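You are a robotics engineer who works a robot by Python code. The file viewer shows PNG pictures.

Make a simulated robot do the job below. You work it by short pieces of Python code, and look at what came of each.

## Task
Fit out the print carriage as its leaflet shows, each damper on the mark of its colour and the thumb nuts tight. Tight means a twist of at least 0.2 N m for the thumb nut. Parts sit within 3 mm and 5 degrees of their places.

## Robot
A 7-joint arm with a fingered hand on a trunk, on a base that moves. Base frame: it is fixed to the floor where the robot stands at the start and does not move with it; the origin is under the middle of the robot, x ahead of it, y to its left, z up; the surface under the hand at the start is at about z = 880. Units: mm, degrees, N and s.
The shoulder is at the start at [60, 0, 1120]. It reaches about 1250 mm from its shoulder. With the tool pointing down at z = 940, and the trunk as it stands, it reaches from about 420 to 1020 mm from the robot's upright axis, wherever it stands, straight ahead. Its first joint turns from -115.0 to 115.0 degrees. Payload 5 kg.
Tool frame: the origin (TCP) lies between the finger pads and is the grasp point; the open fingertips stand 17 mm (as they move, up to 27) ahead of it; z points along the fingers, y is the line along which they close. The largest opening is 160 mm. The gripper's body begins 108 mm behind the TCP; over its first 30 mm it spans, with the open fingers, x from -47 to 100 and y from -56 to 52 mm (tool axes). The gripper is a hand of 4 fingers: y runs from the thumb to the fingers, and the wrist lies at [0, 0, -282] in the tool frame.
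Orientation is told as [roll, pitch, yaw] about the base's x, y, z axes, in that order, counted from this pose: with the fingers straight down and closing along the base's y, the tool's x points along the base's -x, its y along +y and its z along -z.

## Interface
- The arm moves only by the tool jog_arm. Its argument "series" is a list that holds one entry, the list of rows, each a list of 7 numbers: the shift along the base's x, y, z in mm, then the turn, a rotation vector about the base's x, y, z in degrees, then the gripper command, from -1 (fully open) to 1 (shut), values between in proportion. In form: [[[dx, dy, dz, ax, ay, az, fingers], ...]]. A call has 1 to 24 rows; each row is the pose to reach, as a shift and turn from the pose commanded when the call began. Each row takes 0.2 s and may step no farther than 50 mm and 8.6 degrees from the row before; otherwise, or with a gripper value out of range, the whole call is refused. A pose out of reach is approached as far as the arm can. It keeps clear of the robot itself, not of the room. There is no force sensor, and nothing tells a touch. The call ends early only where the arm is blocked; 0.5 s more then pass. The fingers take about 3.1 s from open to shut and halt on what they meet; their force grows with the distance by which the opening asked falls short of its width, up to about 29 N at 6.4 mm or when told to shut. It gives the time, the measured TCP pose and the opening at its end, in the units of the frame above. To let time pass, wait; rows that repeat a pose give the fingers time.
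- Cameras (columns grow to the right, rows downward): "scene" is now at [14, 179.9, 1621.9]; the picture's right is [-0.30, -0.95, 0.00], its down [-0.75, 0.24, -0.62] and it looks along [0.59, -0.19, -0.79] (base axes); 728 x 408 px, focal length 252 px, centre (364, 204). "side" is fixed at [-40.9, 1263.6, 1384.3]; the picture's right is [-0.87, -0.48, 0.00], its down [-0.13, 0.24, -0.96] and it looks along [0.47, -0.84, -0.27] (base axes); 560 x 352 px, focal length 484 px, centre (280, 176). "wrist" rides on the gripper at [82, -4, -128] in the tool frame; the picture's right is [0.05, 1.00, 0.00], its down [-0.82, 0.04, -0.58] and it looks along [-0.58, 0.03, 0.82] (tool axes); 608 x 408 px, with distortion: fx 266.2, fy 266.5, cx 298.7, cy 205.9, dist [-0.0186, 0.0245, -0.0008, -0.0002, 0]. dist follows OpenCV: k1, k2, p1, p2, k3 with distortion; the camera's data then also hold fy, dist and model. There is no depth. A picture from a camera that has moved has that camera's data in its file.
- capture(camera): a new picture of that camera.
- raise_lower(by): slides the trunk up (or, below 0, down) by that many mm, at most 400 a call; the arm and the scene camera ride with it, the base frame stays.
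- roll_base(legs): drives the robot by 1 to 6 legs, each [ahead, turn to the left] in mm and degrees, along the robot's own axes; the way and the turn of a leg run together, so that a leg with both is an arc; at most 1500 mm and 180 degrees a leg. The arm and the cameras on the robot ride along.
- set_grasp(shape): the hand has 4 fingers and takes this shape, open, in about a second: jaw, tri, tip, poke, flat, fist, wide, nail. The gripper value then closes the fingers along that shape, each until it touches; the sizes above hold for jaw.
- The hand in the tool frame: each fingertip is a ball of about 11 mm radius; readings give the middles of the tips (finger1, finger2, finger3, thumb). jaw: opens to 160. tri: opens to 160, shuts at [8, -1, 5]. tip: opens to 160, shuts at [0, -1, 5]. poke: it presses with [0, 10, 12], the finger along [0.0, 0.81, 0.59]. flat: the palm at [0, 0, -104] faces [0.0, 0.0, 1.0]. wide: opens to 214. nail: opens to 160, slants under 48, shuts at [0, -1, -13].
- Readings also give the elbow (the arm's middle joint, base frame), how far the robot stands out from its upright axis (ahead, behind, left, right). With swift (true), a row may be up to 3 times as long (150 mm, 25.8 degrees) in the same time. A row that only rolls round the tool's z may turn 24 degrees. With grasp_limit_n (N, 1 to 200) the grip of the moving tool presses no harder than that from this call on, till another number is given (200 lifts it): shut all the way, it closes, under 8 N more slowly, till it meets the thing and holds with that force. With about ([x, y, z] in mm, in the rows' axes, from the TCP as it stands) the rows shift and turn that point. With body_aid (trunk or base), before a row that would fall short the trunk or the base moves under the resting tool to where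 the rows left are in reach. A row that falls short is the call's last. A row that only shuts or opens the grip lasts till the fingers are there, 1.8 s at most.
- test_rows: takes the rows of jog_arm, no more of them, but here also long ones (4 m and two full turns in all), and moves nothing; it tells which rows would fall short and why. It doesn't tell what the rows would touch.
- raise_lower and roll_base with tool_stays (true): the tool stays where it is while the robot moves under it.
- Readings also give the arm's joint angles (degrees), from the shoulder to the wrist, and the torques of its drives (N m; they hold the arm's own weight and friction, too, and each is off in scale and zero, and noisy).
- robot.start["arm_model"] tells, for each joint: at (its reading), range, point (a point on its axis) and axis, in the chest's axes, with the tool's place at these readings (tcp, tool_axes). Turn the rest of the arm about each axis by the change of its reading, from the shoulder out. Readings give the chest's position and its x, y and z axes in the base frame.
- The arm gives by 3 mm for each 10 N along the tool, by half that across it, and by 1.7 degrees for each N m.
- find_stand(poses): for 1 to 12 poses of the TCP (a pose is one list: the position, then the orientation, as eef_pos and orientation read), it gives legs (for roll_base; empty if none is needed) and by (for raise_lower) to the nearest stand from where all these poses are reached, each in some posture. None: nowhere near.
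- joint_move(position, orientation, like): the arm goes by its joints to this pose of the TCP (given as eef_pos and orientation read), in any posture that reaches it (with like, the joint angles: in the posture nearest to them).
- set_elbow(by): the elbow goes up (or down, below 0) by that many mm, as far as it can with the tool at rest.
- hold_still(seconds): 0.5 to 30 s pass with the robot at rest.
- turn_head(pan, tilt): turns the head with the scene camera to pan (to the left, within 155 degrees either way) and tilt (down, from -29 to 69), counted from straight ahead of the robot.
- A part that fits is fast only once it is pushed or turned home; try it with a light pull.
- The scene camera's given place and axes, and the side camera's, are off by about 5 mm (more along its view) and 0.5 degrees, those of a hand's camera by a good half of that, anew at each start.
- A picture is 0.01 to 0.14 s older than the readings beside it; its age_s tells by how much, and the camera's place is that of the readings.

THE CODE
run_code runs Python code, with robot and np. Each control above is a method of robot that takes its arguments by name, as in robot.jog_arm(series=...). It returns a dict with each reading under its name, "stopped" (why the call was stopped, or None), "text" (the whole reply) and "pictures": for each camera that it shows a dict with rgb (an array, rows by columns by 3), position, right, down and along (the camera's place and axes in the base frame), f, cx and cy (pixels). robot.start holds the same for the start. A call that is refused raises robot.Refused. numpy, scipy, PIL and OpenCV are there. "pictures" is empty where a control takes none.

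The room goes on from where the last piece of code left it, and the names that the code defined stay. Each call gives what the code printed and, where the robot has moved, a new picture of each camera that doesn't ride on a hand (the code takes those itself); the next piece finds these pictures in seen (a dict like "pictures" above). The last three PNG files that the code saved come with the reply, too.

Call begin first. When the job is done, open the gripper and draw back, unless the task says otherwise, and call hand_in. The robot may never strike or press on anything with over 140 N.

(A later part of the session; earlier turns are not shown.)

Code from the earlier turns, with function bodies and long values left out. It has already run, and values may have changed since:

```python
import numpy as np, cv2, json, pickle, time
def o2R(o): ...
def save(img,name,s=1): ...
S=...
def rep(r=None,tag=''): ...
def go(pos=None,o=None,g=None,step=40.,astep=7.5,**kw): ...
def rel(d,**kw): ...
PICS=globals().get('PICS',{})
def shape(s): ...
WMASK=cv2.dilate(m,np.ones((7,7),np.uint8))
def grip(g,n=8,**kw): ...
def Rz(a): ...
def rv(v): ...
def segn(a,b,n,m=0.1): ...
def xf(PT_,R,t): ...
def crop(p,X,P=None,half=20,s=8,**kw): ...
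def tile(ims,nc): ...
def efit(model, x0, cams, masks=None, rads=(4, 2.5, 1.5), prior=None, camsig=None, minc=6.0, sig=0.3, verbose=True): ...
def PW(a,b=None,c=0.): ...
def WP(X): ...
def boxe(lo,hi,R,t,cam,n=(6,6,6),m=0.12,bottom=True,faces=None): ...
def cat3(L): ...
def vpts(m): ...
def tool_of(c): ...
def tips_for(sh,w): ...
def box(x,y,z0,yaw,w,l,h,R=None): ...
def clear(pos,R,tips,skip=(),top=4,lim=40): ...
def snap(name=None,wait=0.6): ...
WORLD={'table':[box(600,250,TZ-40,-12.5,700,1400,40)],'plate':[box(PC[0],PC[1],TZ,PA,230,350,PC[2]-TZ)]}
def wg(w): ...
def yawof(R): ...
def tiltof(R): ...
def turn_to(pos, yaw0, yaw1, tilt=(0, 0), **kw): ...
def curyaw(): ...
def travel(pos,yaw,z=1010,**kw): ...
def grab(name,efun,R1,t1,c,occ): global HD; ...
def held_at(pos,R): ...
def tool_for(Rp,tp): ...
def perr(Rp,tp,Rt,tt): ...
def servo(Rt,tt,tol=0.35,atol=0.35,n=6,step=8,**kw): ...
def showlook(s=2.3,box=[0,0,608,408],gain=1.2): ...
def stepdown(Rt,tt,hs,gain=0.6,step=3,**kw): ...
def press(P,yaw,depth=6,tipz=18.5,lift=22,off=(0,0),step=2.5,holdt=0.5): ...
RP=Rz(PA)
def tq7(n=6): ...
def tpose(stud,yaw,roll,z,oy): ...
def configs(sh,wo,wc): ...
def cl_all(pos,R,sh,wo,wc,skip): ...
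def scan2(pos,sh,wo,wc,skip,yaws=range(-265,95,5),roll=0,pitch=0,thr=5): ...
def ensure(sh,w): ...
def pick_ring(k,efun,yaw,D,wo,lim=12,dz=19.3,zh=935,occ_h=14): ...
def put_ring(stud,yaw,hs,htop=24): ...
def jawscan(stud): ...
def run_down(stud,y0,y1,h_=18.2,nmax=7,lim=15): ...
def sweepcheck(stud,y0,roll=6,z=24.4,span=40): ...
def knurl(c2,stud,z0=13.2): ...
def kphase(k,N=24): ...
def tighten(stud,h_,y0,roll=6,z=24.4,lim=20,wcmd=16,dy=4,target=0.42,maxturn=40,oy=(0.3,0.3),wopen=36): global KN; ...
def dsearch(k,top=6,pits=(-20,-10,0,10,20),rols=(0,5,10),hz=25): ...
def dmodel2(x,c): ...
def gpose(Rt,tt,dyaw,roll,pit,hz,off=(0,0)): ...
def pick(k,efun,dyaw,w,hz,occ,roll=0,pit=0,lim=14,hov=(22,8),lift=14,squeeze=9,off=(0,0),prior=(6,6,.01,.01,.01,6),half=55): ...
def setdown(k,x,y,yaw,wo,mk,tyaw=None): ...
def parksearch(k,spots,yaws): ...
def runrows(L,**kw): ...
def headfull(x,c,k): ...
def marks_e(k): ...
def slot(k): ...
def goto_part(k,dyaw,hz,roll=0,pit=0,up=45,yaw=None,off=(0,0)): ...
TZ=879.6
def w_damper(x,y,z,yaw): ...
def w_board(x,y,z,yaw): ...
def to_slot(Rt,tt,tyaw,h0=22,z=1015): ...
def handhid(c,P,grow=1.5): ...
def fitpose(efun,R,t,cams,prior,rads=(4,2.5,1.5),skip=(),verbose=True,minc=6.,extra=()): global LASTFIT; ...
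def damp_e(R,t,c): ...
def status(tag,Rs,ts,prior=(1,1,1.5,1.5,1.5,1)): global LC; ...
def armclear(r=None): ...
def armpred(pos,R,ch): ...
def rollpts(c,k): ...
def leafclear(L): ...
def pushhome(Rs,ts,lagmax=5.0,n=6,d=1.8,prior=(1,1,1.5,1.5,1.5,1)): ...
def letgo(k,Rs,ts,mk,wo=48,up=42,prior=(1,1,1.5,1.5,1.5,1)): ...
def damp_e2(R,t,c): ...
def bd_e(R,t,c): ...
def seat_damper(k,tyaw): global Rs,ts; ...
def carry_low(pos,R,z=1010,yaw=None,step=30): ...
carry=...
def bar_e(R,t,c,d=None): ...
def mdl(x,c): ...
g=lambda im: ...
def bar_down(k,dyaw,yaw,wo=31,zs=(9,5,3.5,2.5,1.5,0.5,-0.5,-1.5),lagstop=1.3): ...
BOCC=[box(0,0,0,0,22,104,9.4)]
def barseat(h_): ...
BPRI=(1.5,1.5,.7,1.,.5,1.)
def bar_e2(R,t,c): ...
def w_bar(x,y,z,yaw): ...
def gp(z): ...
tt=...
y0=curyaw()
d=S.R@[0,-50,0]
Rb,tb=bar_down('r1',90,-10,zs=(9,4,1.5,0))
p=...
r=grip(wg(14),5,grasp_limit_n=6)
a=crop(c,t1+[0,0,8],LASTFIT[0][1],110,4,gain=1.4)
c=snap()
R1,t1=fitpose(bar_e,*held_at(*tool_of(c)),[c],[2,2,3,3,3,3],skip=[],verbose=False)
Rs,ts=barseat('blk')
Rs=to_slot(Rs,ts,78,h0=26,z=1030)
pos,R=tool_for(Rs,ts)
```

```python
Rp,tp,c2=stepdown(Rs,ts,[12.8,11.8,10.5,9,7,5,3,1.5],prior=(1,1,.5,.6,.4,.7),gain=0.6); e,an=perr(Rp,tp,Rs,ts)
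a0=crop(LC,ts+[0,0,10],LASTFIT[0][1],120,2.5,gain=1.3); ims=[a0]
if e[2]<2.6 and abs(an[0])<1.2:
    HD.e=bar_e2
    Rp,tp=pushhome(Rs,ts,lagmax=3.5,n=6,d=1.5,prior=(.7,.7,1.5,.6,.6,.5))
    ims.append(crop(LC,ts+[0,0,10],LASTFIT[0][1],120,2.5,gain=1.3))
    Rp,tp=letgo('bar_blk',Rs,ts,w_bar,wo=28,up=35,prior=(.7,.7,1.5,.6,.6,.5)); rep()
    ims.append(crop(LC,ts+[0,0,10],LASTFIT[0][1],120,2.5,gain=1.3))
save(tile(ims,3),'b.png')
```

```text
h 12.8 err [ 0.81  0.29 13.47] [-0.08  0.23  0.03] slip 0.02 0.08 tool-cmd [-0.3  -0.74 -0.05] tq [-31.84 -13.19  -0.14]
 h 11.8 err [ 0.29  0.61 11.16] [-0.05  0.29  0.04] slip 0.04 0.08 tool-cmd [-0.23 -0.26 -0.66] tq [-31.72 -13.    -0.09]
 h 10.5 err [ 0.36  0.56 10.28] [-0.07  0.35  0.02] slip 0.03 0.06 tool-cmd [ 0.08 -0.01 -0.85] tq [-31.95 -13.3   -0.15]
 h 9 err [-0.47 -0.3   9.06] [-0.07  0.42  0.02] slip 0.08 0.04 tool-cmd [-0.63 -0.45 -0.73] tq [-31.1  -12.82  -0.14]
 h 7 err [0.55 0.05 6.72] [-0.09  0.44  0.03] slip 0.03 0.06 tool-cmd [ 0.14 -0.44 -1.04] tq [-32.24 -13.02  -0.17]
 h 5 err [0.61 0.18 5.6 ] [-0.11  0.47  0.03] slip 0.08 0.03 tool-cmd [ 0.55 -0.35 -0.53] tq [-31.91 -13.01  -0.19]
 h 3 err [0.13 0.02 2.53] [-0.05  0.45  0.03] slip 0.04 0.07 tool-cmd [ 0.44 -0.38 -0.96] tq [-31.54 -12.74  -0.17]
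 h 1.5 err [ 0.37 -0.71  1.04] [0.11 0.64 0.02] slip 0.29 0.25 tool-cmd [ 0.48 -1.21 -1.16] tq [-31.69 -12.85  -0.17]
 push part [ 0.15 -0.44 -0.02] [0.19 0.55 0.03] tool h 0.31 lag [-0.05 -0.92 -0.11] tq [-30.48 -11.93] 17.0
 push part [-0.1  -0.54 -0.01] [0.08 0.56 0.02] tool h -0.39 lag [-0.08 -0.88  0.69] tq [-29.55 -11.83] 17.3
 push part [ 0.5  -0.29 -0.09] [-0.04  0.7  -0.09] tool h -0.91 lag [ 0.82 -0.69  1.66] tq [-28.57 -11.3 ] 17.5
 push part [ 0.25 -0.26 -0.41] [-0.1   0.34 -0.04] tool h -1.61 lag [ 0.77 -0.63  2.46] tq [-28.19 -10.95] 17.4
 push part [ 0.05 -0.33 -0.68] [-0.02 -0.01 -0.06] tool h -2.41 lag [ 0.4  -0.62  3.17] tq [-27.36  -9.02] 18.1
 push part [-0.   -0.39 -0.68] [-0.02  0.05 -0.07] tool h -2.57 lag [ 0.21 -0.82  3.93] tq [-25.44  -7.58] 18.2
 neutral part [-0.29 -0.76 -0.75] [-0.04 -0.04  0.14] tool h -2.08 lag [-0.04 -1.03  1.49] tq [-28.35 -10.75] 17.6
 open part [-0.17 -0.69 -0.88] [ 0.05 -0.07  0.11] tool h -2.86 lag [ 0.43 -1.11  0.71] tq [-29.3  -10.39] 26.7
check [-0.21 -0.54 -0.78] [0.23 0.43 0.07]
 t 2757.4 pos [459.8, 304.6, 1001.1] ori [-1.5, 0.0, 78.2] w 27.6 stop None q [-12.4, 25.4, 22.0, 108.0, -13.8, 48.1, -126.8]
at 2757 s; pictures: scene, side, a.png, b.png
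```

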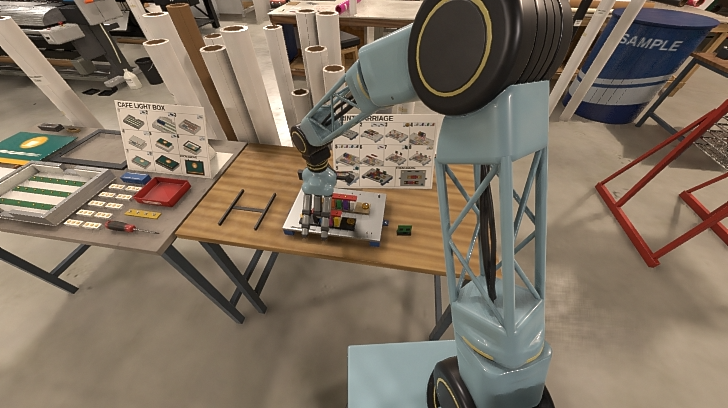

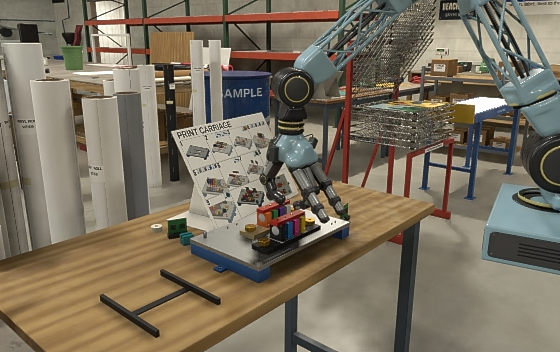

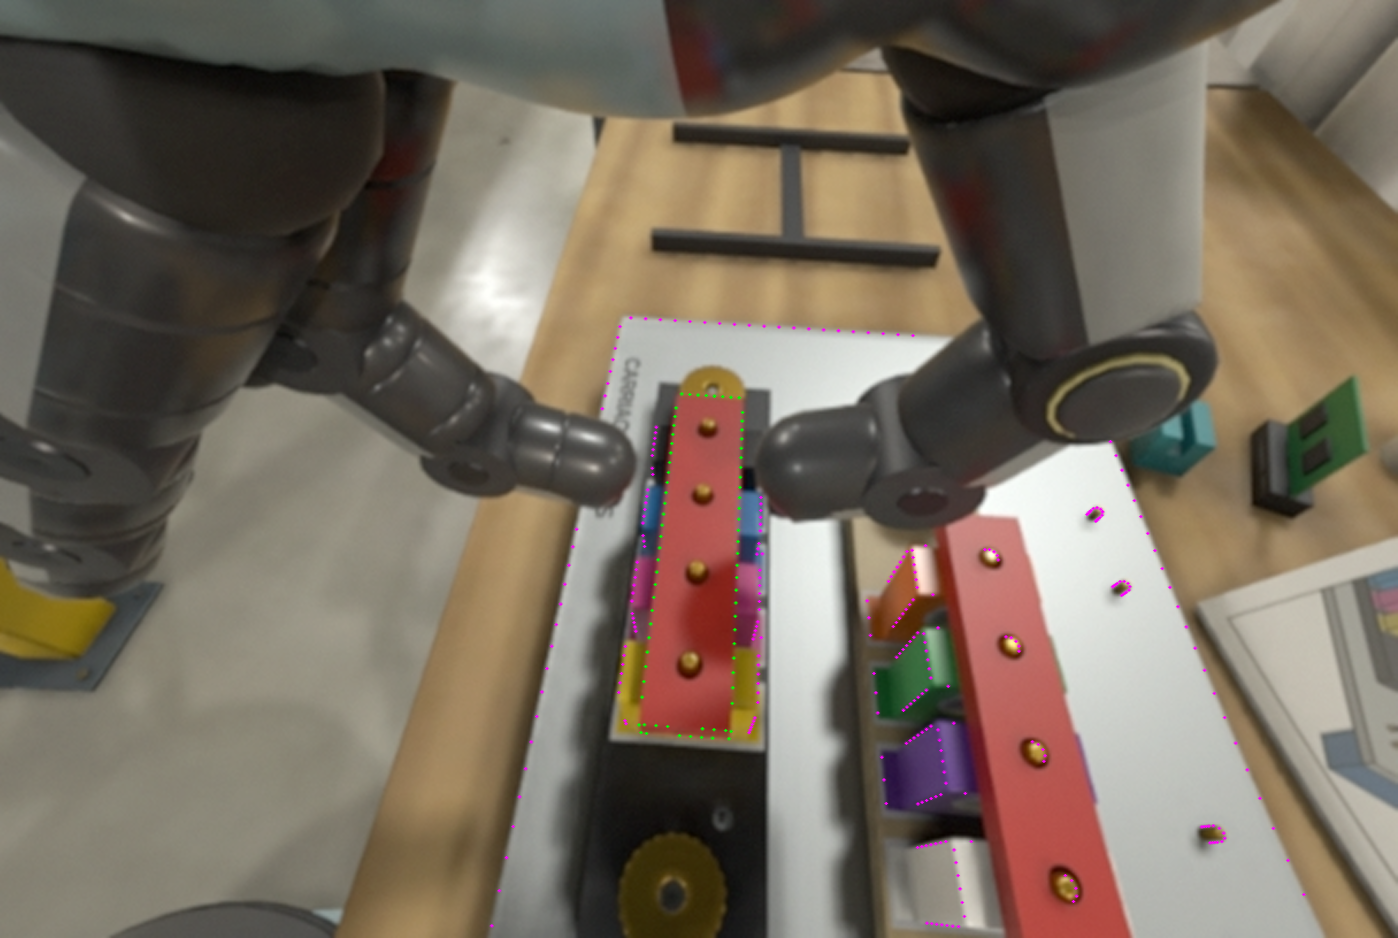

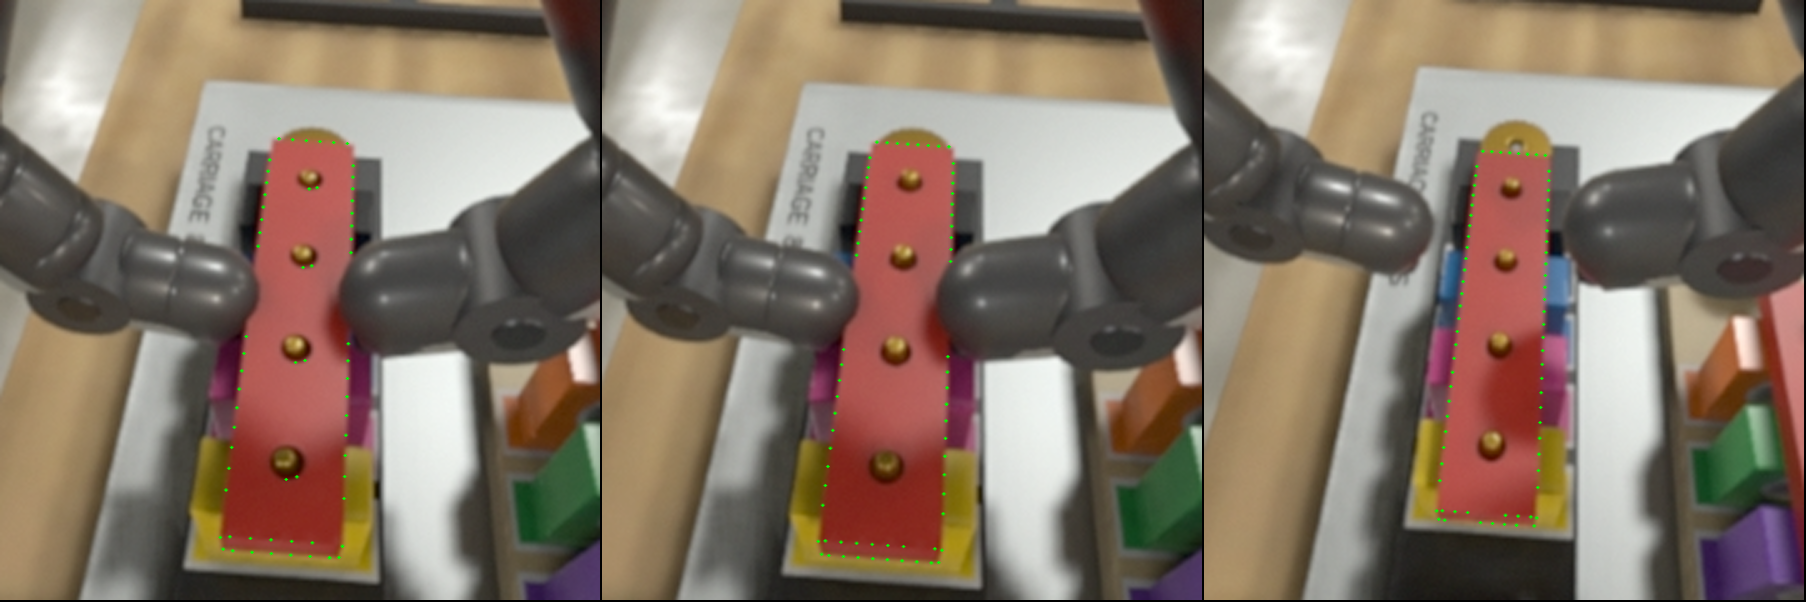

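```python
go([S.pos[0],S.pos[1],1045]); ensure('tip',6); grip(wg(6),6); print(S.last['fingertips'])
ims=[]
for h_ in ('blk','tan'):
    Rq,tq=barseat(h_)
    for y in (25,-25):
        P=tq+Rq@[0,y,9.3]; pos=P-o2R([0,0,78])@[0,12,19.5]; print(h_,y,clear(pos,o2R([0,0,78]),S.last['fingertips'],top=3))
        c=press(P,78,depth=8,tipz=19.5,off=(0,12),lift=20); ims.append(crop(c,P,None,60,4,gain=1.3))
    go([S.pos[0],S.pos[1],1030])
save(tile(ims,4),'b.png')
```

```text
[[30.0, 124.5, -14.3], [-0.2, 13.4, 6.4], [-29.9, 124.5, -14.8], [0.2, -15.9, 3.8]]
blk 25 [(2.0, 'bar_blk', 1), (3.9, 'black', 1), (4.4, 'blue', 1)]
 press: rest above target -2.6 lag [-0.8  -1.54  5.42] dtq [6.85 4.74 0.06] tips [0.1, 11.3, 5.5] [0.2, -15.9, 3.8] None
blk -25 [(1.6, 'bar_blk', 1), (3.7, 'yellow', 1), (4.0, 'pink', 1)]
 press: rest above target -2.7 lag [-1.35  0.32  5.26] dtq [ 6.51  4.08 -0.28] tips [-0.2, 12.4, 4.9] [0.2, -15.9, 3.8] None
tan 25 [(1.5, 'bar_tan', 1), (3.7, 'orange', 1), (3.8, 'green', 1)]
 press: rest above target -2.1 lag [-2.41  0.48  5.85] dtq [10.16  4.08 -1.42] tips [0.2, 12.3, 5.3] [0.2, -15.9, 3.8] None
tan -25 [(2.0, 'bar_tan', 1), (4.0, 'white', 1), (4.3, 'purple', 1)]
 press: rest above target -2.7 lag [ 2.62 -0.4   5.28] dtq [ 7.4   3.95 -0.6 ] tips [-0.1, 10.5, 6.1] [0.2, -15.9, 3.8] None
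at 2790 s; pictures: scene, side, b.png
```

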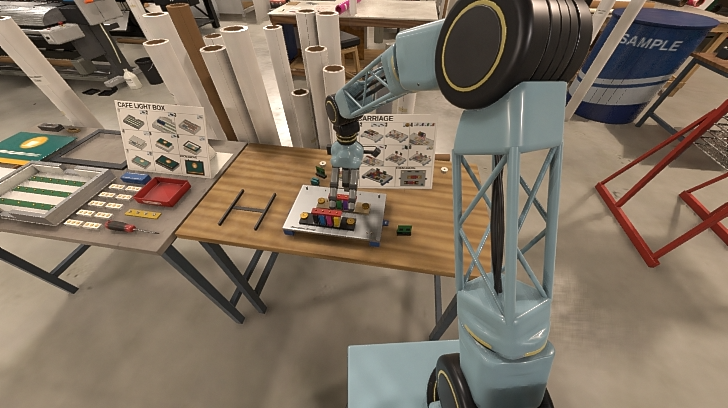

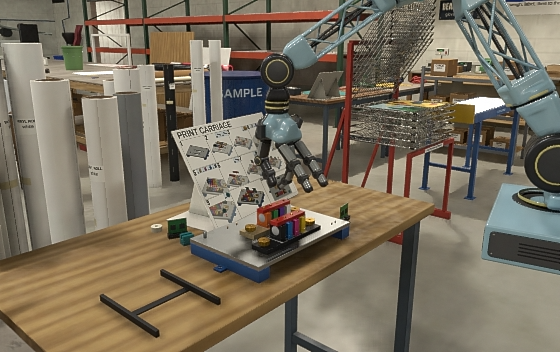

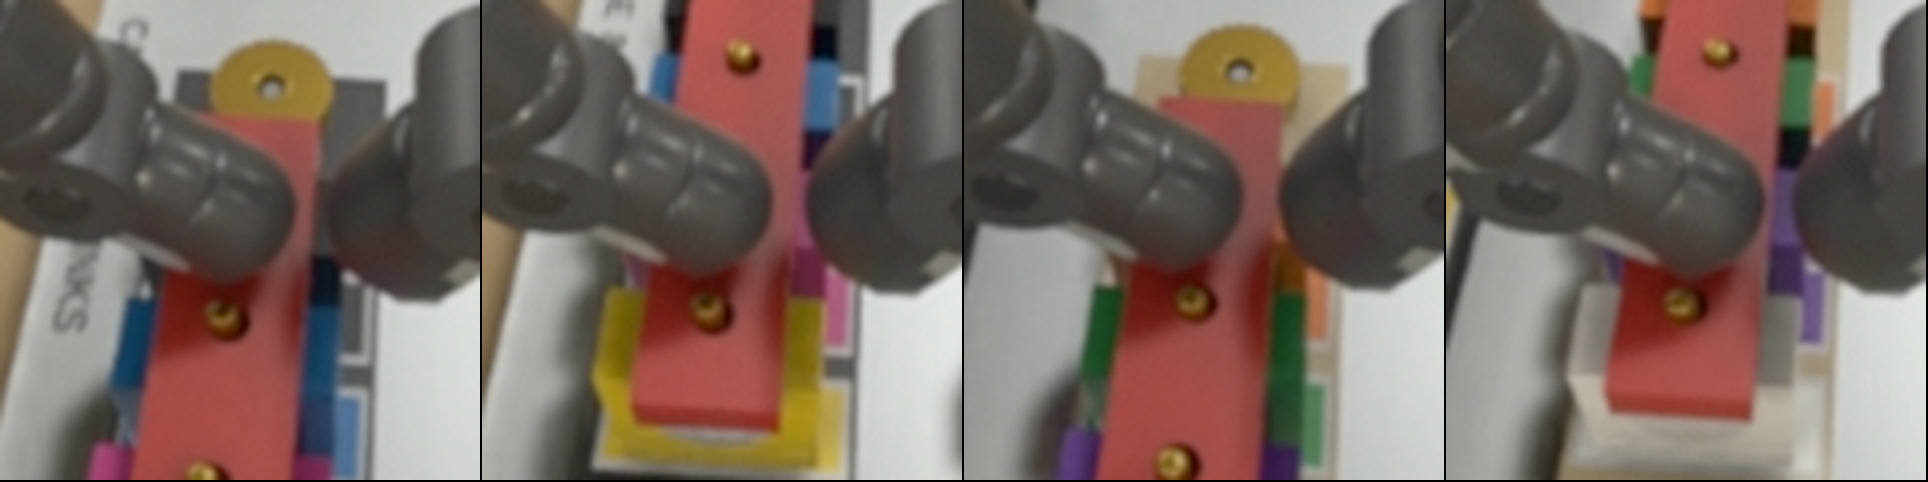

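```python
go([S.pos[0],S.pos[1],1050]); shape('wide'); CB=[]
t_=WORLD['bd1'][0]['t']
for yaw in (-4,-60,-130,-184):
    R=o2R([0,0,yaw])@rv([0,-20,0]); pos=t_+[0,0,30]-R@[-25,0,55]
    print(yaw,clear(pos,R,S.last['fingertips']),pos)
    carry(pos,R,z=1035,yaw=yaw); c=snap(); c['mask']=WMASK; CB.append(c)
go([S.pos[0],S.pos[1],1035])
save(tile([crop(c,t_+[0,0,25],None,60,4,gain=1.4) for c in CB],4),'a.png')
print([k for k in PICS if not k.startswith('dm')][:80]); rep()
```

```text
-4 [(23.3, 'pin_s2', 1), (27.6, 'plate', 0), (29.9, 'pin_s1', 1)] [383.11  33.44 952.73]
-60 [(4.7, 'nut_sTR', 0), (11.0, 'tan', 0), (15.4, 'pin_sTR', 0), (23.4, 'plate', 0)] [404.16  67.12 952.73]
-130 [(38.2, 'plate', 3)] [452.5   62.89 952.73]
-184 [(21.2, 'nut_sTR', 3), (26.2, 'tan', 3), (31.5, 'pin_sTR', 3), (37.0, 'plate', 3)] [467.51  27.54 952.73]
['L0', 'L1', 'L2', 'L3', 'L4', 'L5', 'L6', 'L7', 'V0', 'V1', 'V2', 'C0', 'C1', 'C2', 'C3', 'C4', 'C5', 'C6', 'C7', 'C8', 'C9', 'C10', 'C11', 'P0', 'P1', 'P2', 'P3', 'P4', 'P5', 'P6', 'P7', 'Q0', 'Q1', 'Htip', 'Htri', 'Hnail', 'Hjaw', 'P8', 'P9', 'P10', 'S1', 'S1_0', 'S1_1', 'S1_2', 'S1_3', 'S2_0', 'S2_1', 'S2_2', 'S2_3', 'S2_4']
 t 2816.8 pos [468.7, 26.0, 1036.3] ori [0.2, -19.7, 176.1] w 214.1 stop None q [-5.8, 25.5, -4.9, 102.7, 3.9, 71.6, 92.9]
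at 2817 s; pictures: scene, side, a.png
```

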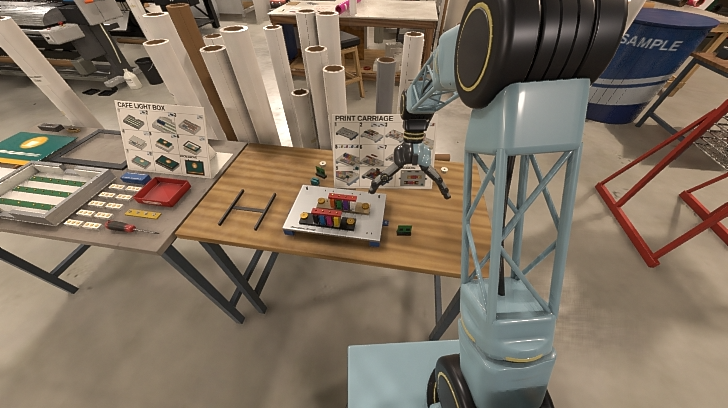

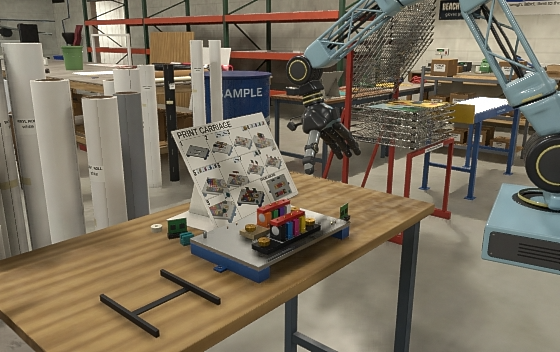

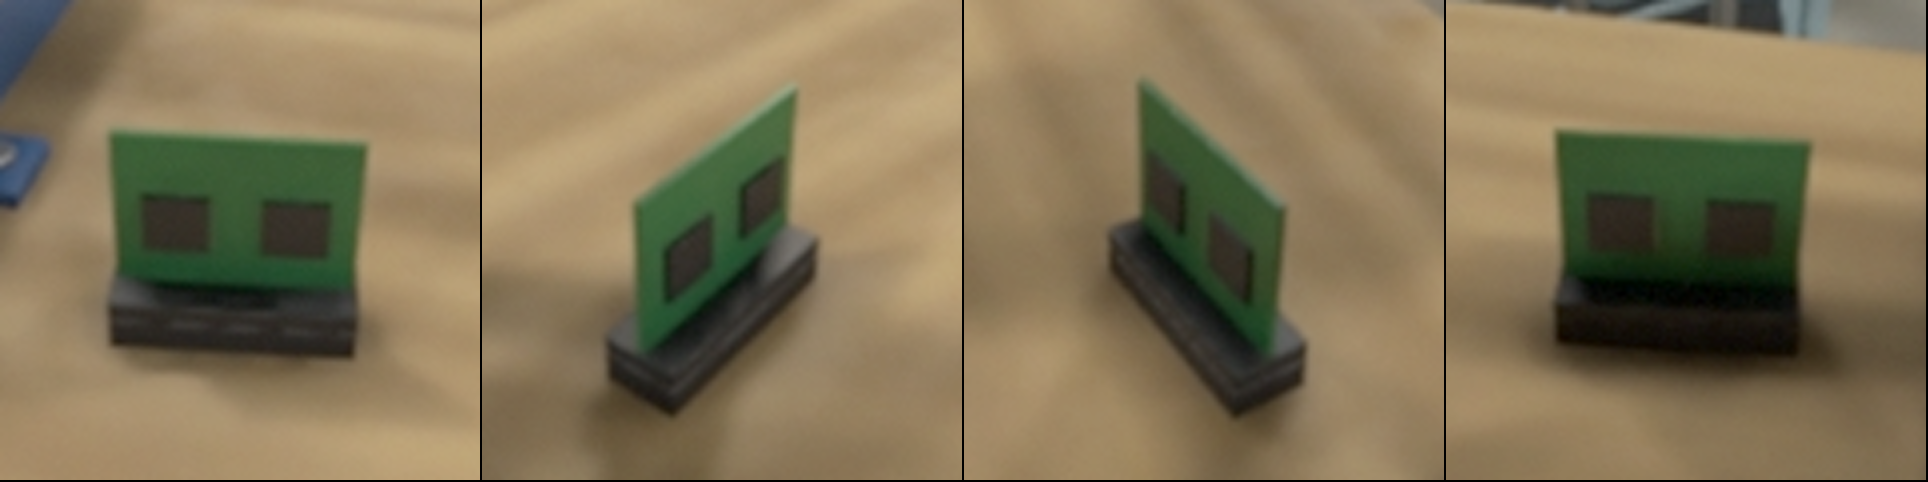

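```python
src='''
BD=(17.7,51.4,12.6,1.9,48.6,48.8)
def bd_e(R,t,c,d=None):
    bw,bl,bh,pt,pl,ph=BD if d is None else d
    A=boxe([-bw/2,-bl/2,0],[bw/2,bl/2,bh],R,t,c,(8,14,4),m=0.1)
    o=R.T@(c['position']-t); q=(A[0]-t)@R; dd=q-o; dd[abs(dd)<1e-9]=1e-9; lo=np.array([-pt/2-1.5,-pl/2-1,bh-.5]); hi=np.array([pt/2+1.5,pl/2+1,ph+1])
    t0=(lo-o)/dd; t1=(hi-o)/dd; tn=np.minimum(t0,t1).max(1); tf=np.maximum(t0,t1).min(1); hid=(tn<tf)&(tn<0.995)
    B=boxe([-pt/2,-pl/2,bh],[pt/2,pl/2,ph],R,t,c,(1,12,10),m=0.08); z=((B[0]-t)@R)[:,2]
    return cat3([(A[0],A[1],A[2]&~hid),(B[0],B[1],B[2]&(z>bh+1.5))])
def safe(pos,R,m=8,skip=(),tips=None):
    cl=clear(np.array(pos,float),R,S.last['fingertips'] if tips is None else tips,skip=skip)
    if cl and cl[0][0]<m: raise RuntimeError('too near: %s'%cl)
    return cl
'''
open('h27.py','w').write(src); exec(src)
b=WORLD['bd1'][0]; x0=np.r_[b['t'][:2],b['yaw'],BD]
def mdl(x,c): return bd_e(Rz(x[2]),np.r_[x[:2],TZ],c,x[3:])
x,cc,sd,E=efit(mdl,x0,CB,[WMASK]*len(CB),prior=[3,3,3,1,1,1,.5,1,1],camsig=(0.7,0.08)); print(x,sd)
save(tile([crop(c,t_+[0,0,25],vpts(mdl(x,c)),60,4,gain=1.4) for c in cc],4),'a.png')
BD=tuple(x[3:]); WORLD['bd1']=w_board(x[0],x[1],TZ,x[2])
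for bb in (55,-55):
  for yaw in (-102,78):
    for rol in (0,-5,5):
        R=o2R([rol,0,yaw]); pos=PW(93,bb,41)-R@[0,0,5]; print(bb,yaw,rol,cl_all(pos,R,'jaw',16,2,()),cl_all(pos,R,'jaw',2,2,()))
for k in ('bd1','bd2'):
    b=WORLD[k][0]
    for dy in (90,-90):
        pos,R=gpose(b['R'],b['t'],dy,0,0,41); print(k,dy,round(yawof(b['R'])+dy),cl_all(pos,R,'jaw',16,2,(k,)),armpred(pos,R,[-138,0,1120]),armpred(pos,R,[-60,0,1120]))
```

```text
fit n [61, 65, 65, 44] med [0.09, 0.11, 0.12, 0.07]
[425.19  30.3   -4.09  17.78  51.87  13.27   1.98  50.06  48.76] [0.39 0.4  0.14 0.14 0.13 0.13 0.24 0.14 0.34]
55 -102 0 (22.3, 'bar_tan', 3) (25.1, 'bar_tan', 3)
55 -102 -5 (24.7, 'pin_b1', 0) (24.7, 'pin_b1', 0)
55 -102 5 (18.3, 'bar_tan', 3) (20.7, 'bar_tan', 3)
55 78 0 (10.1, 'orange', 0) (15.2, 'orange', 0)
55 78 -5 (6.3, 'bar_tan', 0) (10.5, 'bar_tan', 0)
55 78 5 (13.4, 'orange', 0) (18.9, 'orange', 0)
-55 -102 0 (14.5, 'bar_tan', 3) (18.0, 'bar_tan', 3)
-55 -102 -5 (19.7, 'bar_tan', 3) (23.3, 'bar_tan', 3)
-55 -102 5 (9.2, 'bar_tan', 3) (12.5, 'bar_tan', 3)
-55 78 0 (9.8, 'purple', 2) (15.0, 'purple', 2)
-55 78 -5 (6.2, 'bar_tan', 2) (10.4, 'bar_tan', 2)
-55 78 5 (13.1, 'purple', 2) (18.6, 'purple', 2)
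bd1 90 86 (29.0, 'table', 0) (512, 300.2) (435, 300.2)
bd1 -90 -94 (29.0, 'table', 0) (511, 300.7) (435, 300.7)
bd2 90 54 (1.1, 'leaflet', 4) (919, 61.3) (847, 61.3)
bd2 -90 -126 (2.2, 'leaflet', 2) (918, 61.8) (847, 61.8)
at 2817 s; pictures: a.png
```

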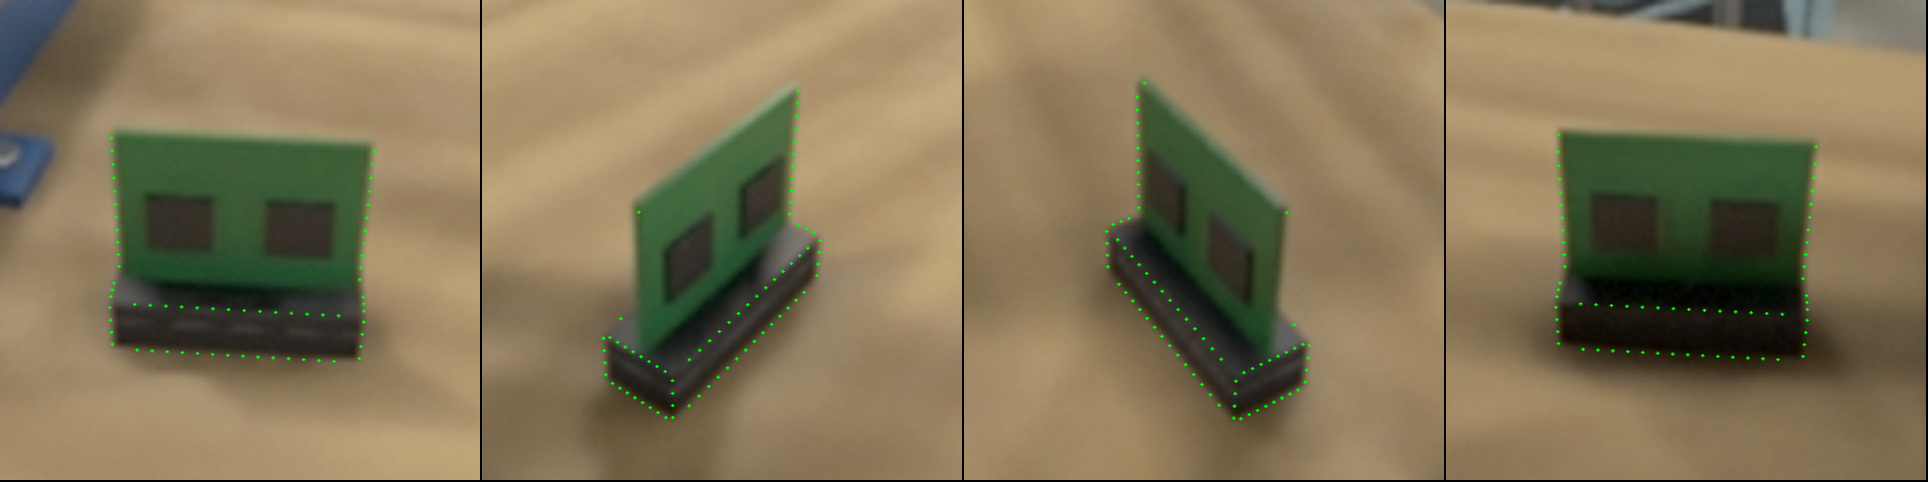

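```python
travel([430,30,1035],-94,z=1035); ensure('jaw',16); grip(wg(16),8); print(S.last['fingertips'])
BDOCC=[box(0,0,0,0,18,52,13.3),box(0,0,0,0,4,50,49)]
goto_part('bd1',-90,41,up=45,yaw=-94)
R1,t1=pick('bd1',bd_e,-90,2,41,BDOCC,lim=12,half=80); rep(); print(S.last['fingertips'])
```

```text
[[29.5, 19.3, 6.0], [-0.1, 18.0, 6.7], [-30.3, 18.2, 7.0], [-0.4, -20.9, 4.1]]
 t 2828.4 pos [425.4, 28.5, 971.5] ori [0.0, 0.0, -93.6] w 16.9 stop None q [4.6, 16.8, 9.0, 124.6, -3.9, 38.9, 10.6]
 at [425.19  29.88 879.6 ] -3.9 n 54
 at [425.76  30.02 879.6 ] -4.0 n 55
 at [425.54  30.48 879.6 ] -4.0 n 47
 grip pose err [ 0.4   0.17 -0.33]
grip 0.0 [[30.4, 8.0, 6.1], [0.0, 10.0, 6.0], [-30.3, 8.9, 5.7], [0.6, -11.3, 2.6]]
in hand [-0.17 -1.91 46.1 ] tilt [0.44 1.27] yaw -2.3
lifted  [-0.46 -2.22 45.98] tilt [-1.51  1.99] yaw -2.7 0.0
 t 2837.1 pos [425.5, 30.7, 940.0] ori [-0.1, -0.4, -94.2] w 0.0 stop None q [4.7, 19.9, 9.7, 125.7, -6.4, 35.0, 13.7]
[[30.4, 8.0, 6.1], [0.0, 10.0, 6.0], [-30.3, 8.9, 5.7], [0.6, -11.1, 3.7]]
at 2837 s; pictures: scene, side, b.png
```

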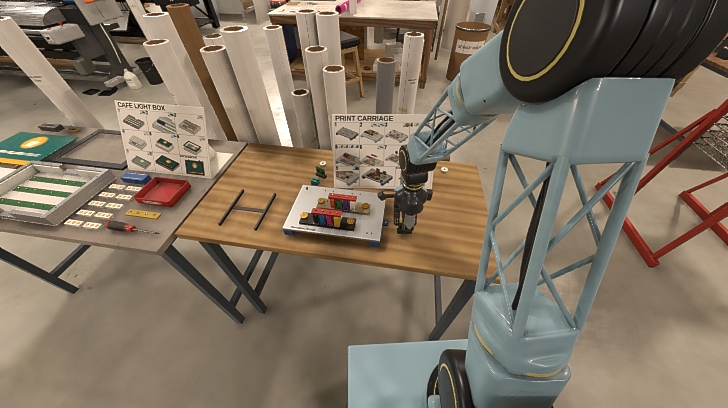

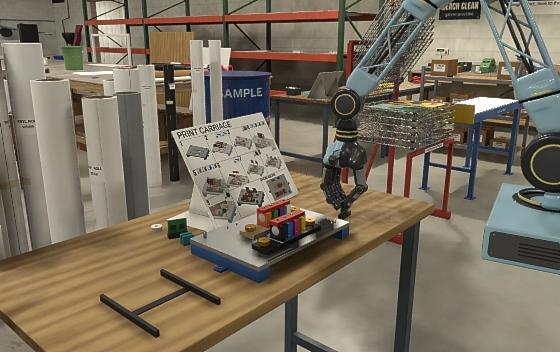

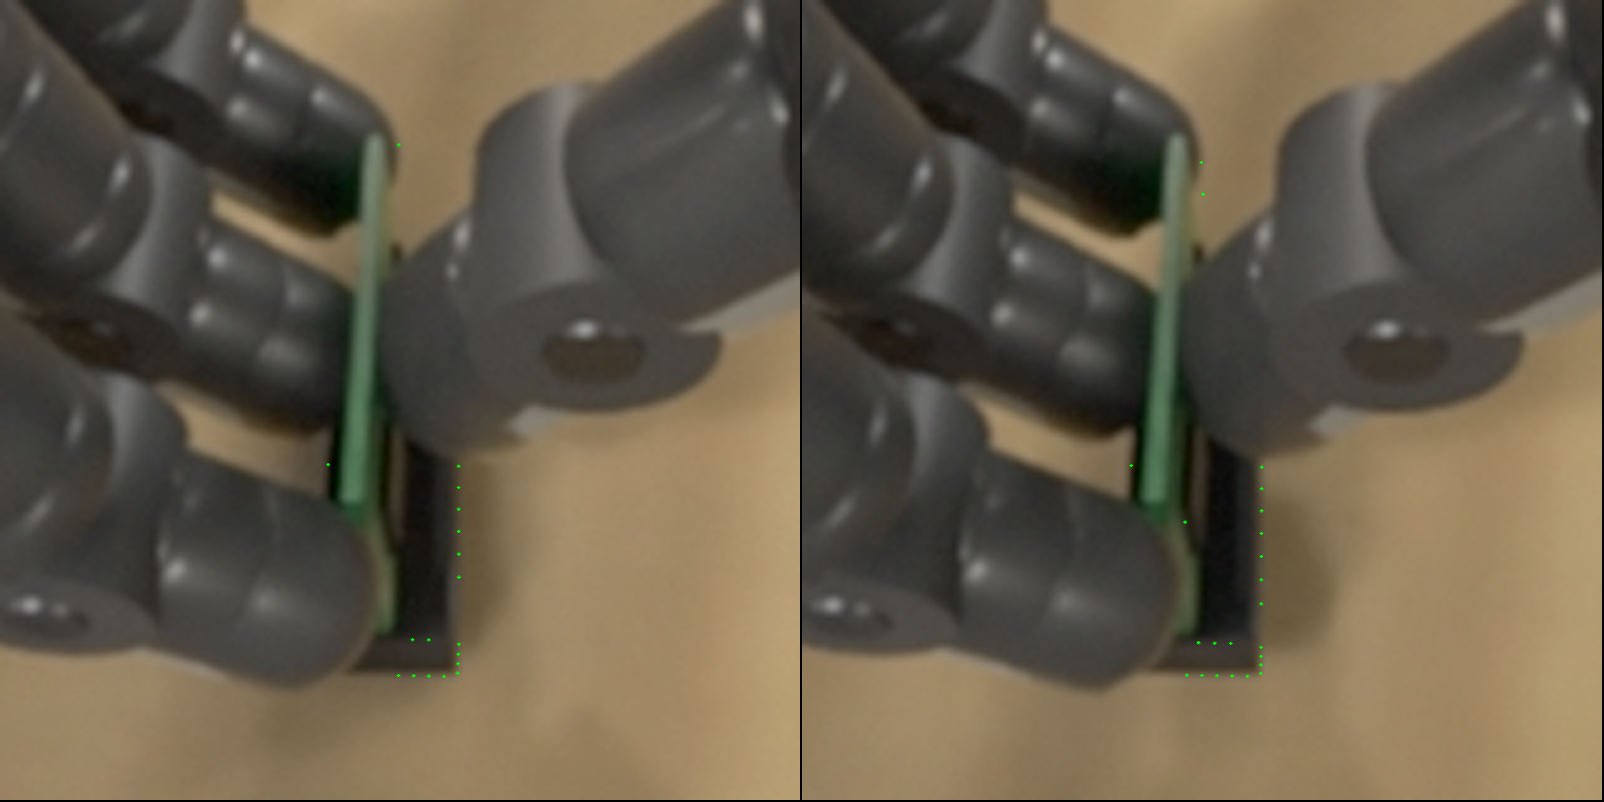

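```python
src='''
_handhid=globals().get('_handhid',handhid)
TOPVIS=None
def handhid(c,P,grow=1.5):
    h=_handhid(c,P,grow)
    if TOPVIS is not None:
        pos,R=tool_of(c); q=(P-pos)@R; h&=~((q[:,2]<TOPVIS)&(abs(q[:,1])<4))
    return h
def bd_h(R,t,c):
    bw,bl,bh,pt,pl,ph=BD; A=bd_e(R,t,c); z=((A[0]-t)@R)[:,2]; L=[(A[0],A[1],A[2]&(z<bh+.1))]
    for s in (-1,1):
        L.append(xf(segn([s*pt/2,-pl/2,ph],[s*pt/2,pl/2,ph],14,0.05),R,t)); L.append(xf(segn([-pt/2,s*pl/2,ph],[pt/2,s*pl/2,ph],2,0.4),R,t))
    return cat3(L)
'''
open('h28.py','w').write(src); exec(src); TOPVIS=0.5
c=snap(); pos,R=tool_of(c); best=None
R0_,t0_=held_at(pos,R); R0_=Rz(yawof(R0_)-1); top=pos+R@[0,0,-2.8]
for ang in (0,2,4,-2):
    Rq=R0_@rv([0,ang,0]); tq=top-Rq@[0,0,48.8]
    R1,t1=fitpose(bd_h,Rq,tq,[c],[2,2,.5,2,4,3],rads=(3,2,1.5),skip=[],verbose=True); print(ang,R.T@(t1-pos),tiltof(R1),yawof(R1),len(LASTFIT[0][1]))
    if best is None or len(LASTFIT[0][1])>best[0]: best=(len(LASTFIT[0][1]),R1,t1,LASTFIT[0][1])
_,R1,t1,P_=best
allp=bd_e(R1,t1,c); save(tile([crop(c,t1+[0,0,30],P_,65,7,gain=1.6),crop(c,t1+[0,0,30],allp[0],65,7,gain=1.6)],2),'b.png')
```

```text
fit n [44] med [0.2]
  d [-2.26 -0.96  0.07 -1.3   2.23 -0.19] sd [0.1  0.24 0.5  0.78 0.15 0.2 ]
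0 [-0.75 -2.13 45.94] [-1.3   2.23] -3.903562146285767 44
fit n [45] med [0.19]
  d [-0.57 -1.07  0.07 -1.44  0.25 -0.17] sd [0.1  0.23 0.5  0.76 0.15 0.19]
2 [-0.75 -2.14 45.91] [-1.31  2.24] -3.907267165847875 45
fit n [48] med [0.2]
  d [ 1.15 -1.15  0.11 -1.72 -1.77 -0.13] sd [0.1  0.22 0.49 0.71 0.14 0.19]
4 [-0.72 -2.12 45.78] [-1.46  2.22] -3.90181836179754 48
fit n [29] med [0.15]
  d [-0.48 -1.05  0.01 -1.01  0.13  0.  ] sd [0.33 0.27 0.5  0.85 0.4  0.21]
-2 [-0.7   1.35 45.96] [-1.13 -1.86] -3.646437653168739 29
at 2838 s; pictures: scene, side, b.png
```

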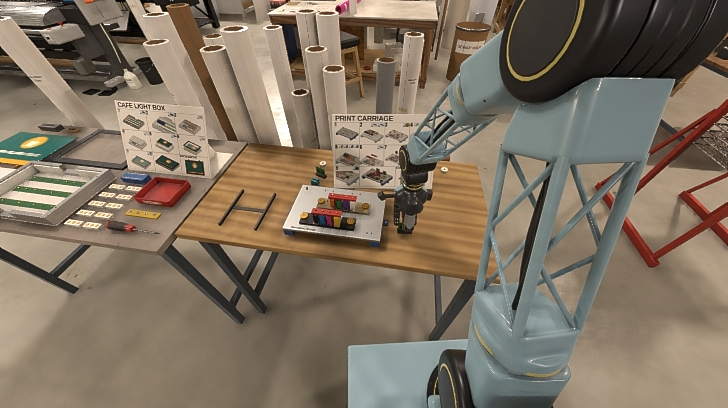

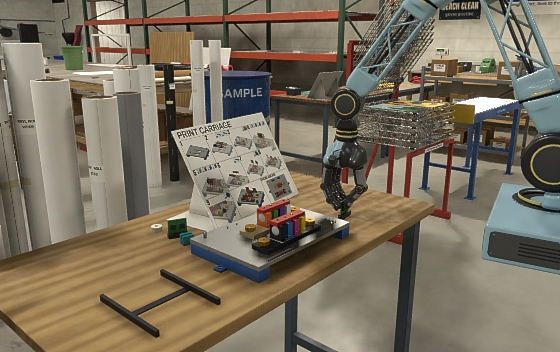

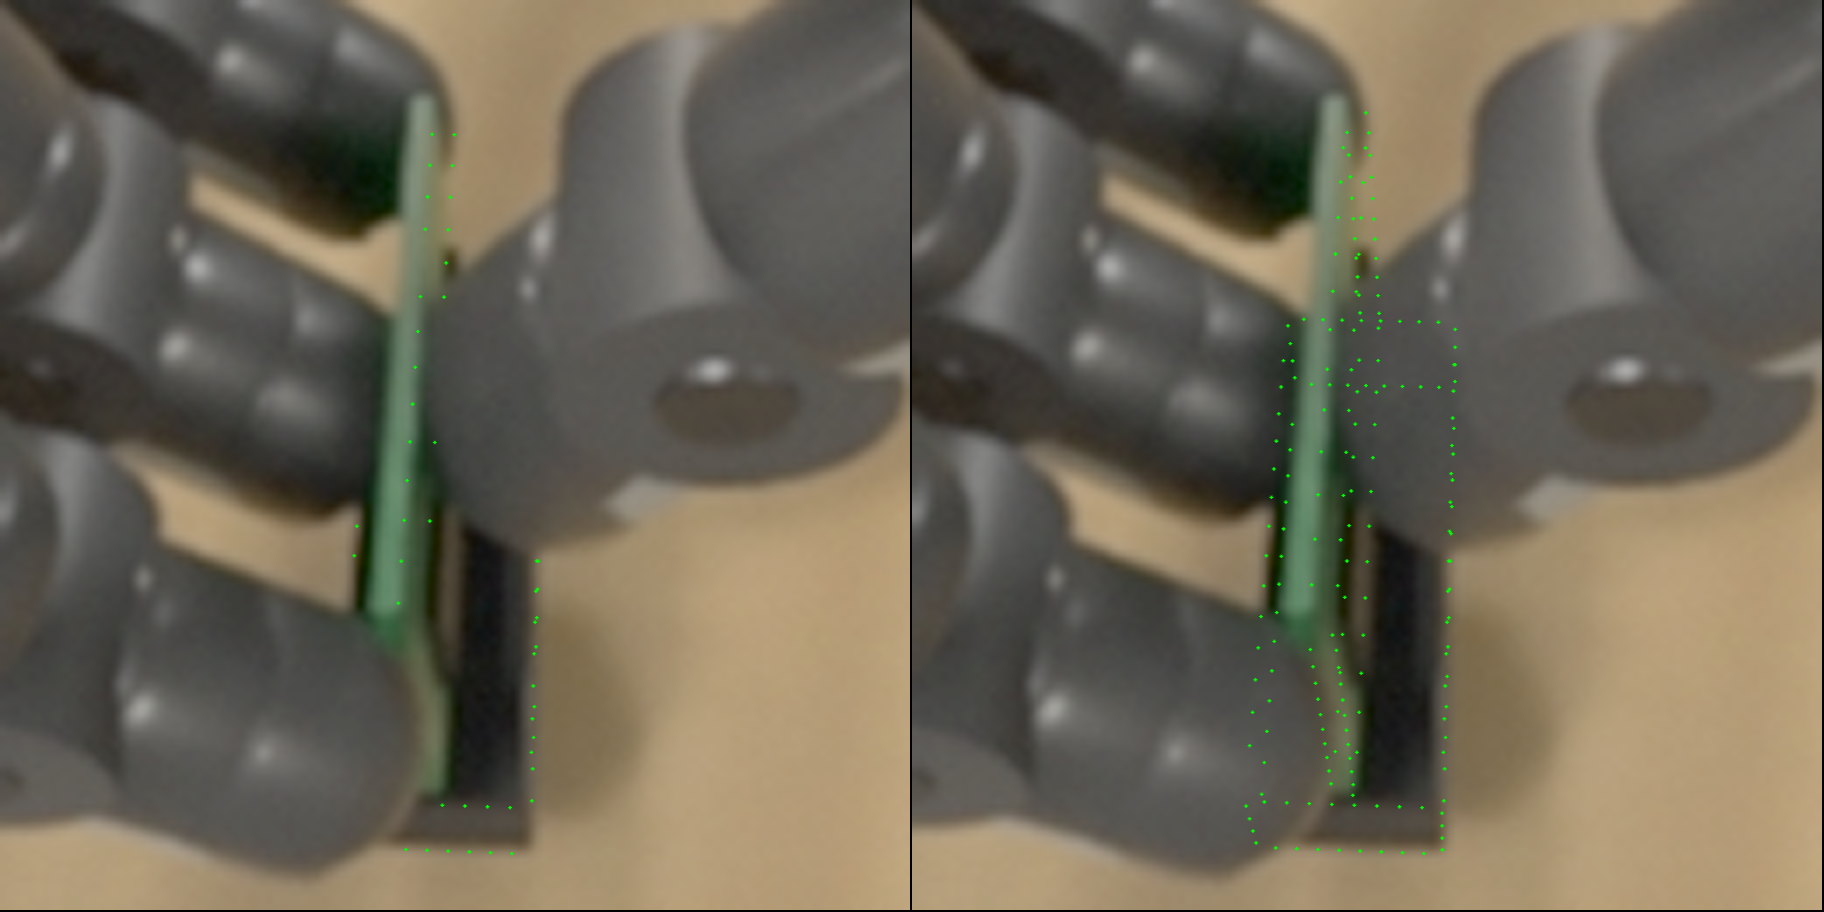

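```python
top=pos+R@[0,1.8,-3.0]; Rq=R0_@rv([0,4.8,0]); tq=top-Rq@[0,0,48.8]
R1,t1=fitpose(bd_h,Rq,tq,[c],[2,2,.5,2,4,3],rads=(2.5,2,1.5),skip=[],verbose=True); print(R.T@(t1-pos),tiltof(R1),yawof(R1),len(LASTFIT[0][1]))
allp=bd_e(R1,t1,c); save(tile([crop(c,t1+[0,0,30],LASTFIT[0][1],65,7,gain=1.6),crop(c,t1+[0,0,30],allp[0],65,7,gain=1.6)],2),'b.png')
```

```text
fit n [45] med [0.24]
  d [-0.36 -0.51  0.29  0.56  0.04  0.28] sd [0.17 0.19 0.48 0.2  0.21 0.19]
[-0.2  -2.55 45.34] [0.84 4.83] -3.3541413444520085 45
at 2838 s; pictures: b.png
```

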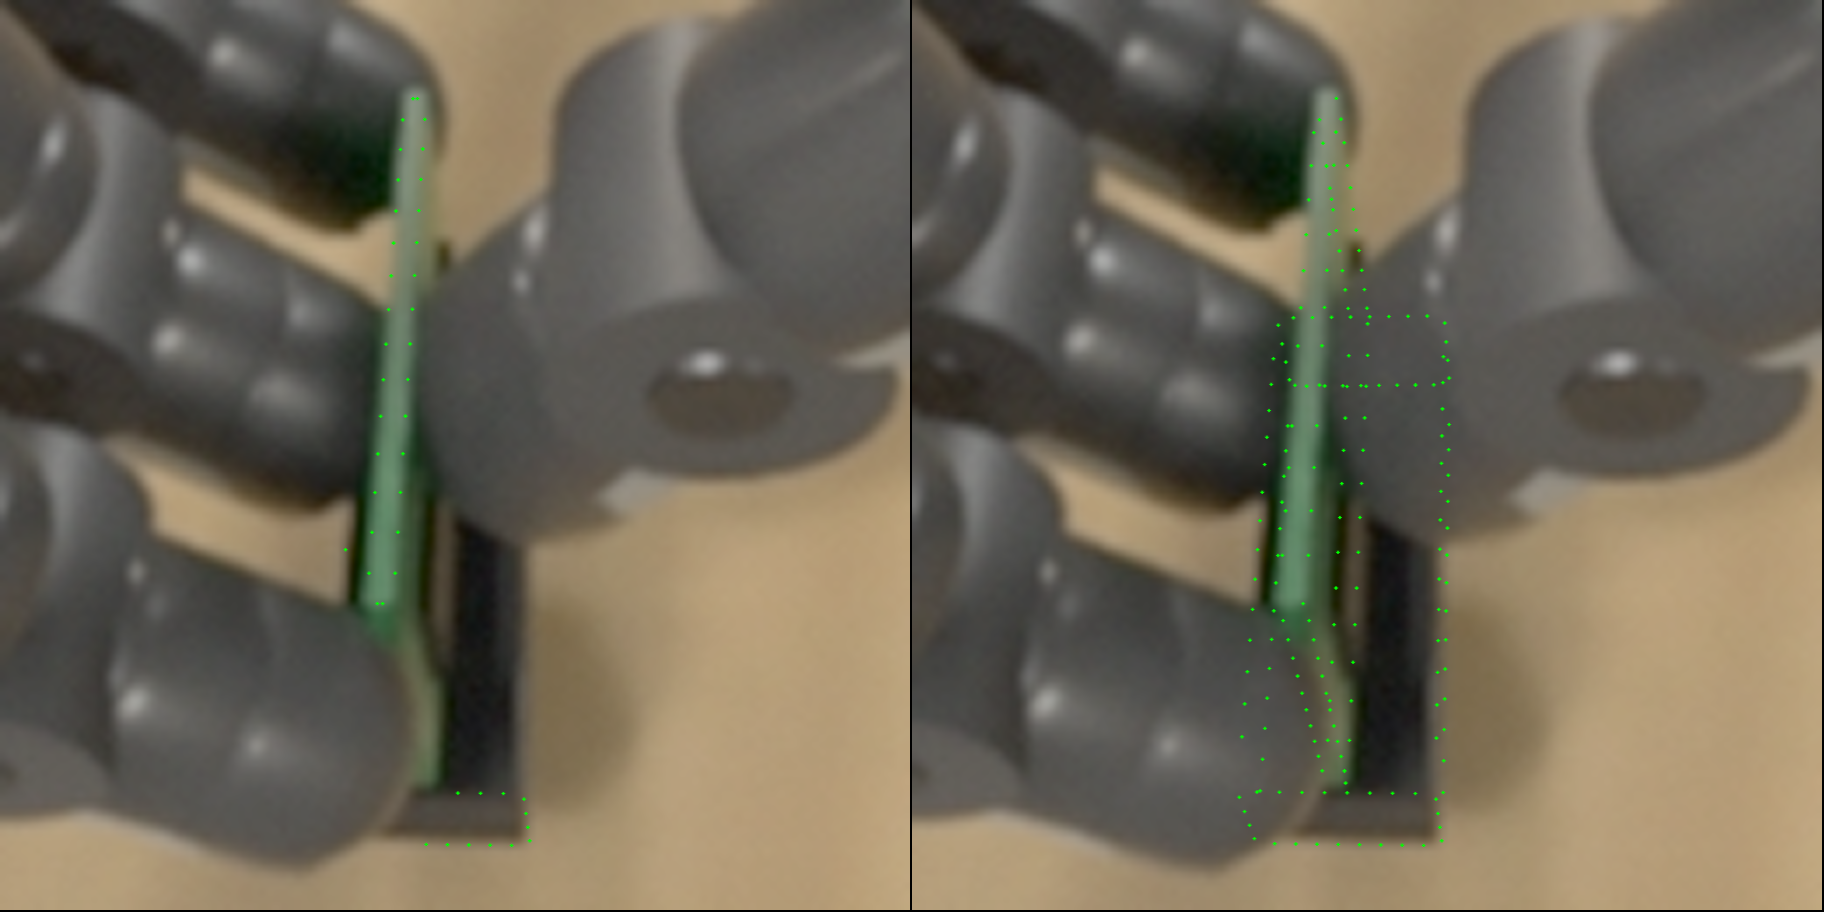

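```python
src='''
def bd_h(R,t,c):
    bw,bl,bh,pt,pl,ph=BD; A=bd_e(R,t,c); q=((A[0]-t)@R); tl=abs((A[1]@R)[:,1])>0.9; L=[(A[0],A[1],A[2]&(q[:,2]<bh+.1)&~tl)]
    o=R.T@(c['position']-t)
    for s in (-1,1):
        L.append(xf(segn([s*pt/2,-pl/2,ph],[s*pt/2,pl/2,ph],14,0.05),R,t)); L.append(xf(segn([-pt/2,s*pl/2,ph],[pt/2,s*pl/2,ph],2,0.4),R,t))
        z=0 if s*o[0]>bw/2 else bh; L.append(xf(segn([s*bw/2,-bl/2,z],[s*bw/2,bl/2,z],14,0.05),R,t)+(np.full(14,s*o[0]>-6),))
    return cat3(L)
'''
open('h29.py','w').write(src); exec(src)
R1,t1=fitpose(bd_h,R1,t1,[c],[2,2,.5,2,4,3],rads=(2.5,2,1.5),skip=[],verbose=True); grab('bd1',bd_h,R1,t1,c,BDOCC); print(HD.t,tiltof(R1),yawof(R1))
go([S.pos[0],S.pos[1],1040],step=12); go([540,120,1045],step=20)
Rs,ts=RP.copy(),PW(93,-55,0); Rs=to_slot(Rs,ts,-102,h0=24,z=1045); print(armclear())
BDP=(1,1,.3,.7,1,1)
Rp,tp,c2=servo(Rs,ts+[0,0,11],tol=0.5,atol=0.7,n=5,prior=BDP,rads=(2.5,2,1.5)); save(showlook(),'a.png'); rep()
save(crop(LC,ts+[0,0,35],LASTFIT[0][1],70,6,gain=1.5),'b.png')
```

```text
fit n [53] med [0.28]
  d [ 0.31  0.06  0.26 -0.07 -0.38  0.06] sd [0.1  0.19 0.47 0.2  0.13 0.17]
[-0.12 -2.25 45.08] [0.77 4.45] -3.3003982160475647
seat clearance [(13.0, 'bar_tan', 3), (16.6, 'white', 3), (18.7, 'purple', 3), (24.5, 'pin_b3', 0)]
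221.3
 servo err [ 0.72  0.39 13.88] [-0.3   0.12  0.4 ] inhand [-0.01 -2.42 44.96]
 servo err [ 0.18 -0.86 -0.16] [-0.27 -0.64  0.4 ] inhand [ 0.01 -1.76 44.92]
 servo err [-0.48  0.6  -0.4 ] [ 0.13 -0.06 -0.09] inhand [ 0.01 -1.73 44.82]
 servo err [0.73 0.04 0.42] [ 0.12 -0.03 -0.09] inhand [ 0.06 -1.76 44.7 ]
 servo err [-0.21 -0.03  0.25] [ 0.1  -0.04 -0.12] inhand [ 0.09 -1.76 44.58]
 t 2849.7 pos [598.8, 199.5, 973.6] ori [4.0, -0.8, -103.5] w 0.0 stop None q [-10.7, 33.3, 9.5, 96.5, -10.7, 48.0, 38.8]
at 2850 s; pictures: scene, side, a.png, b.png
```

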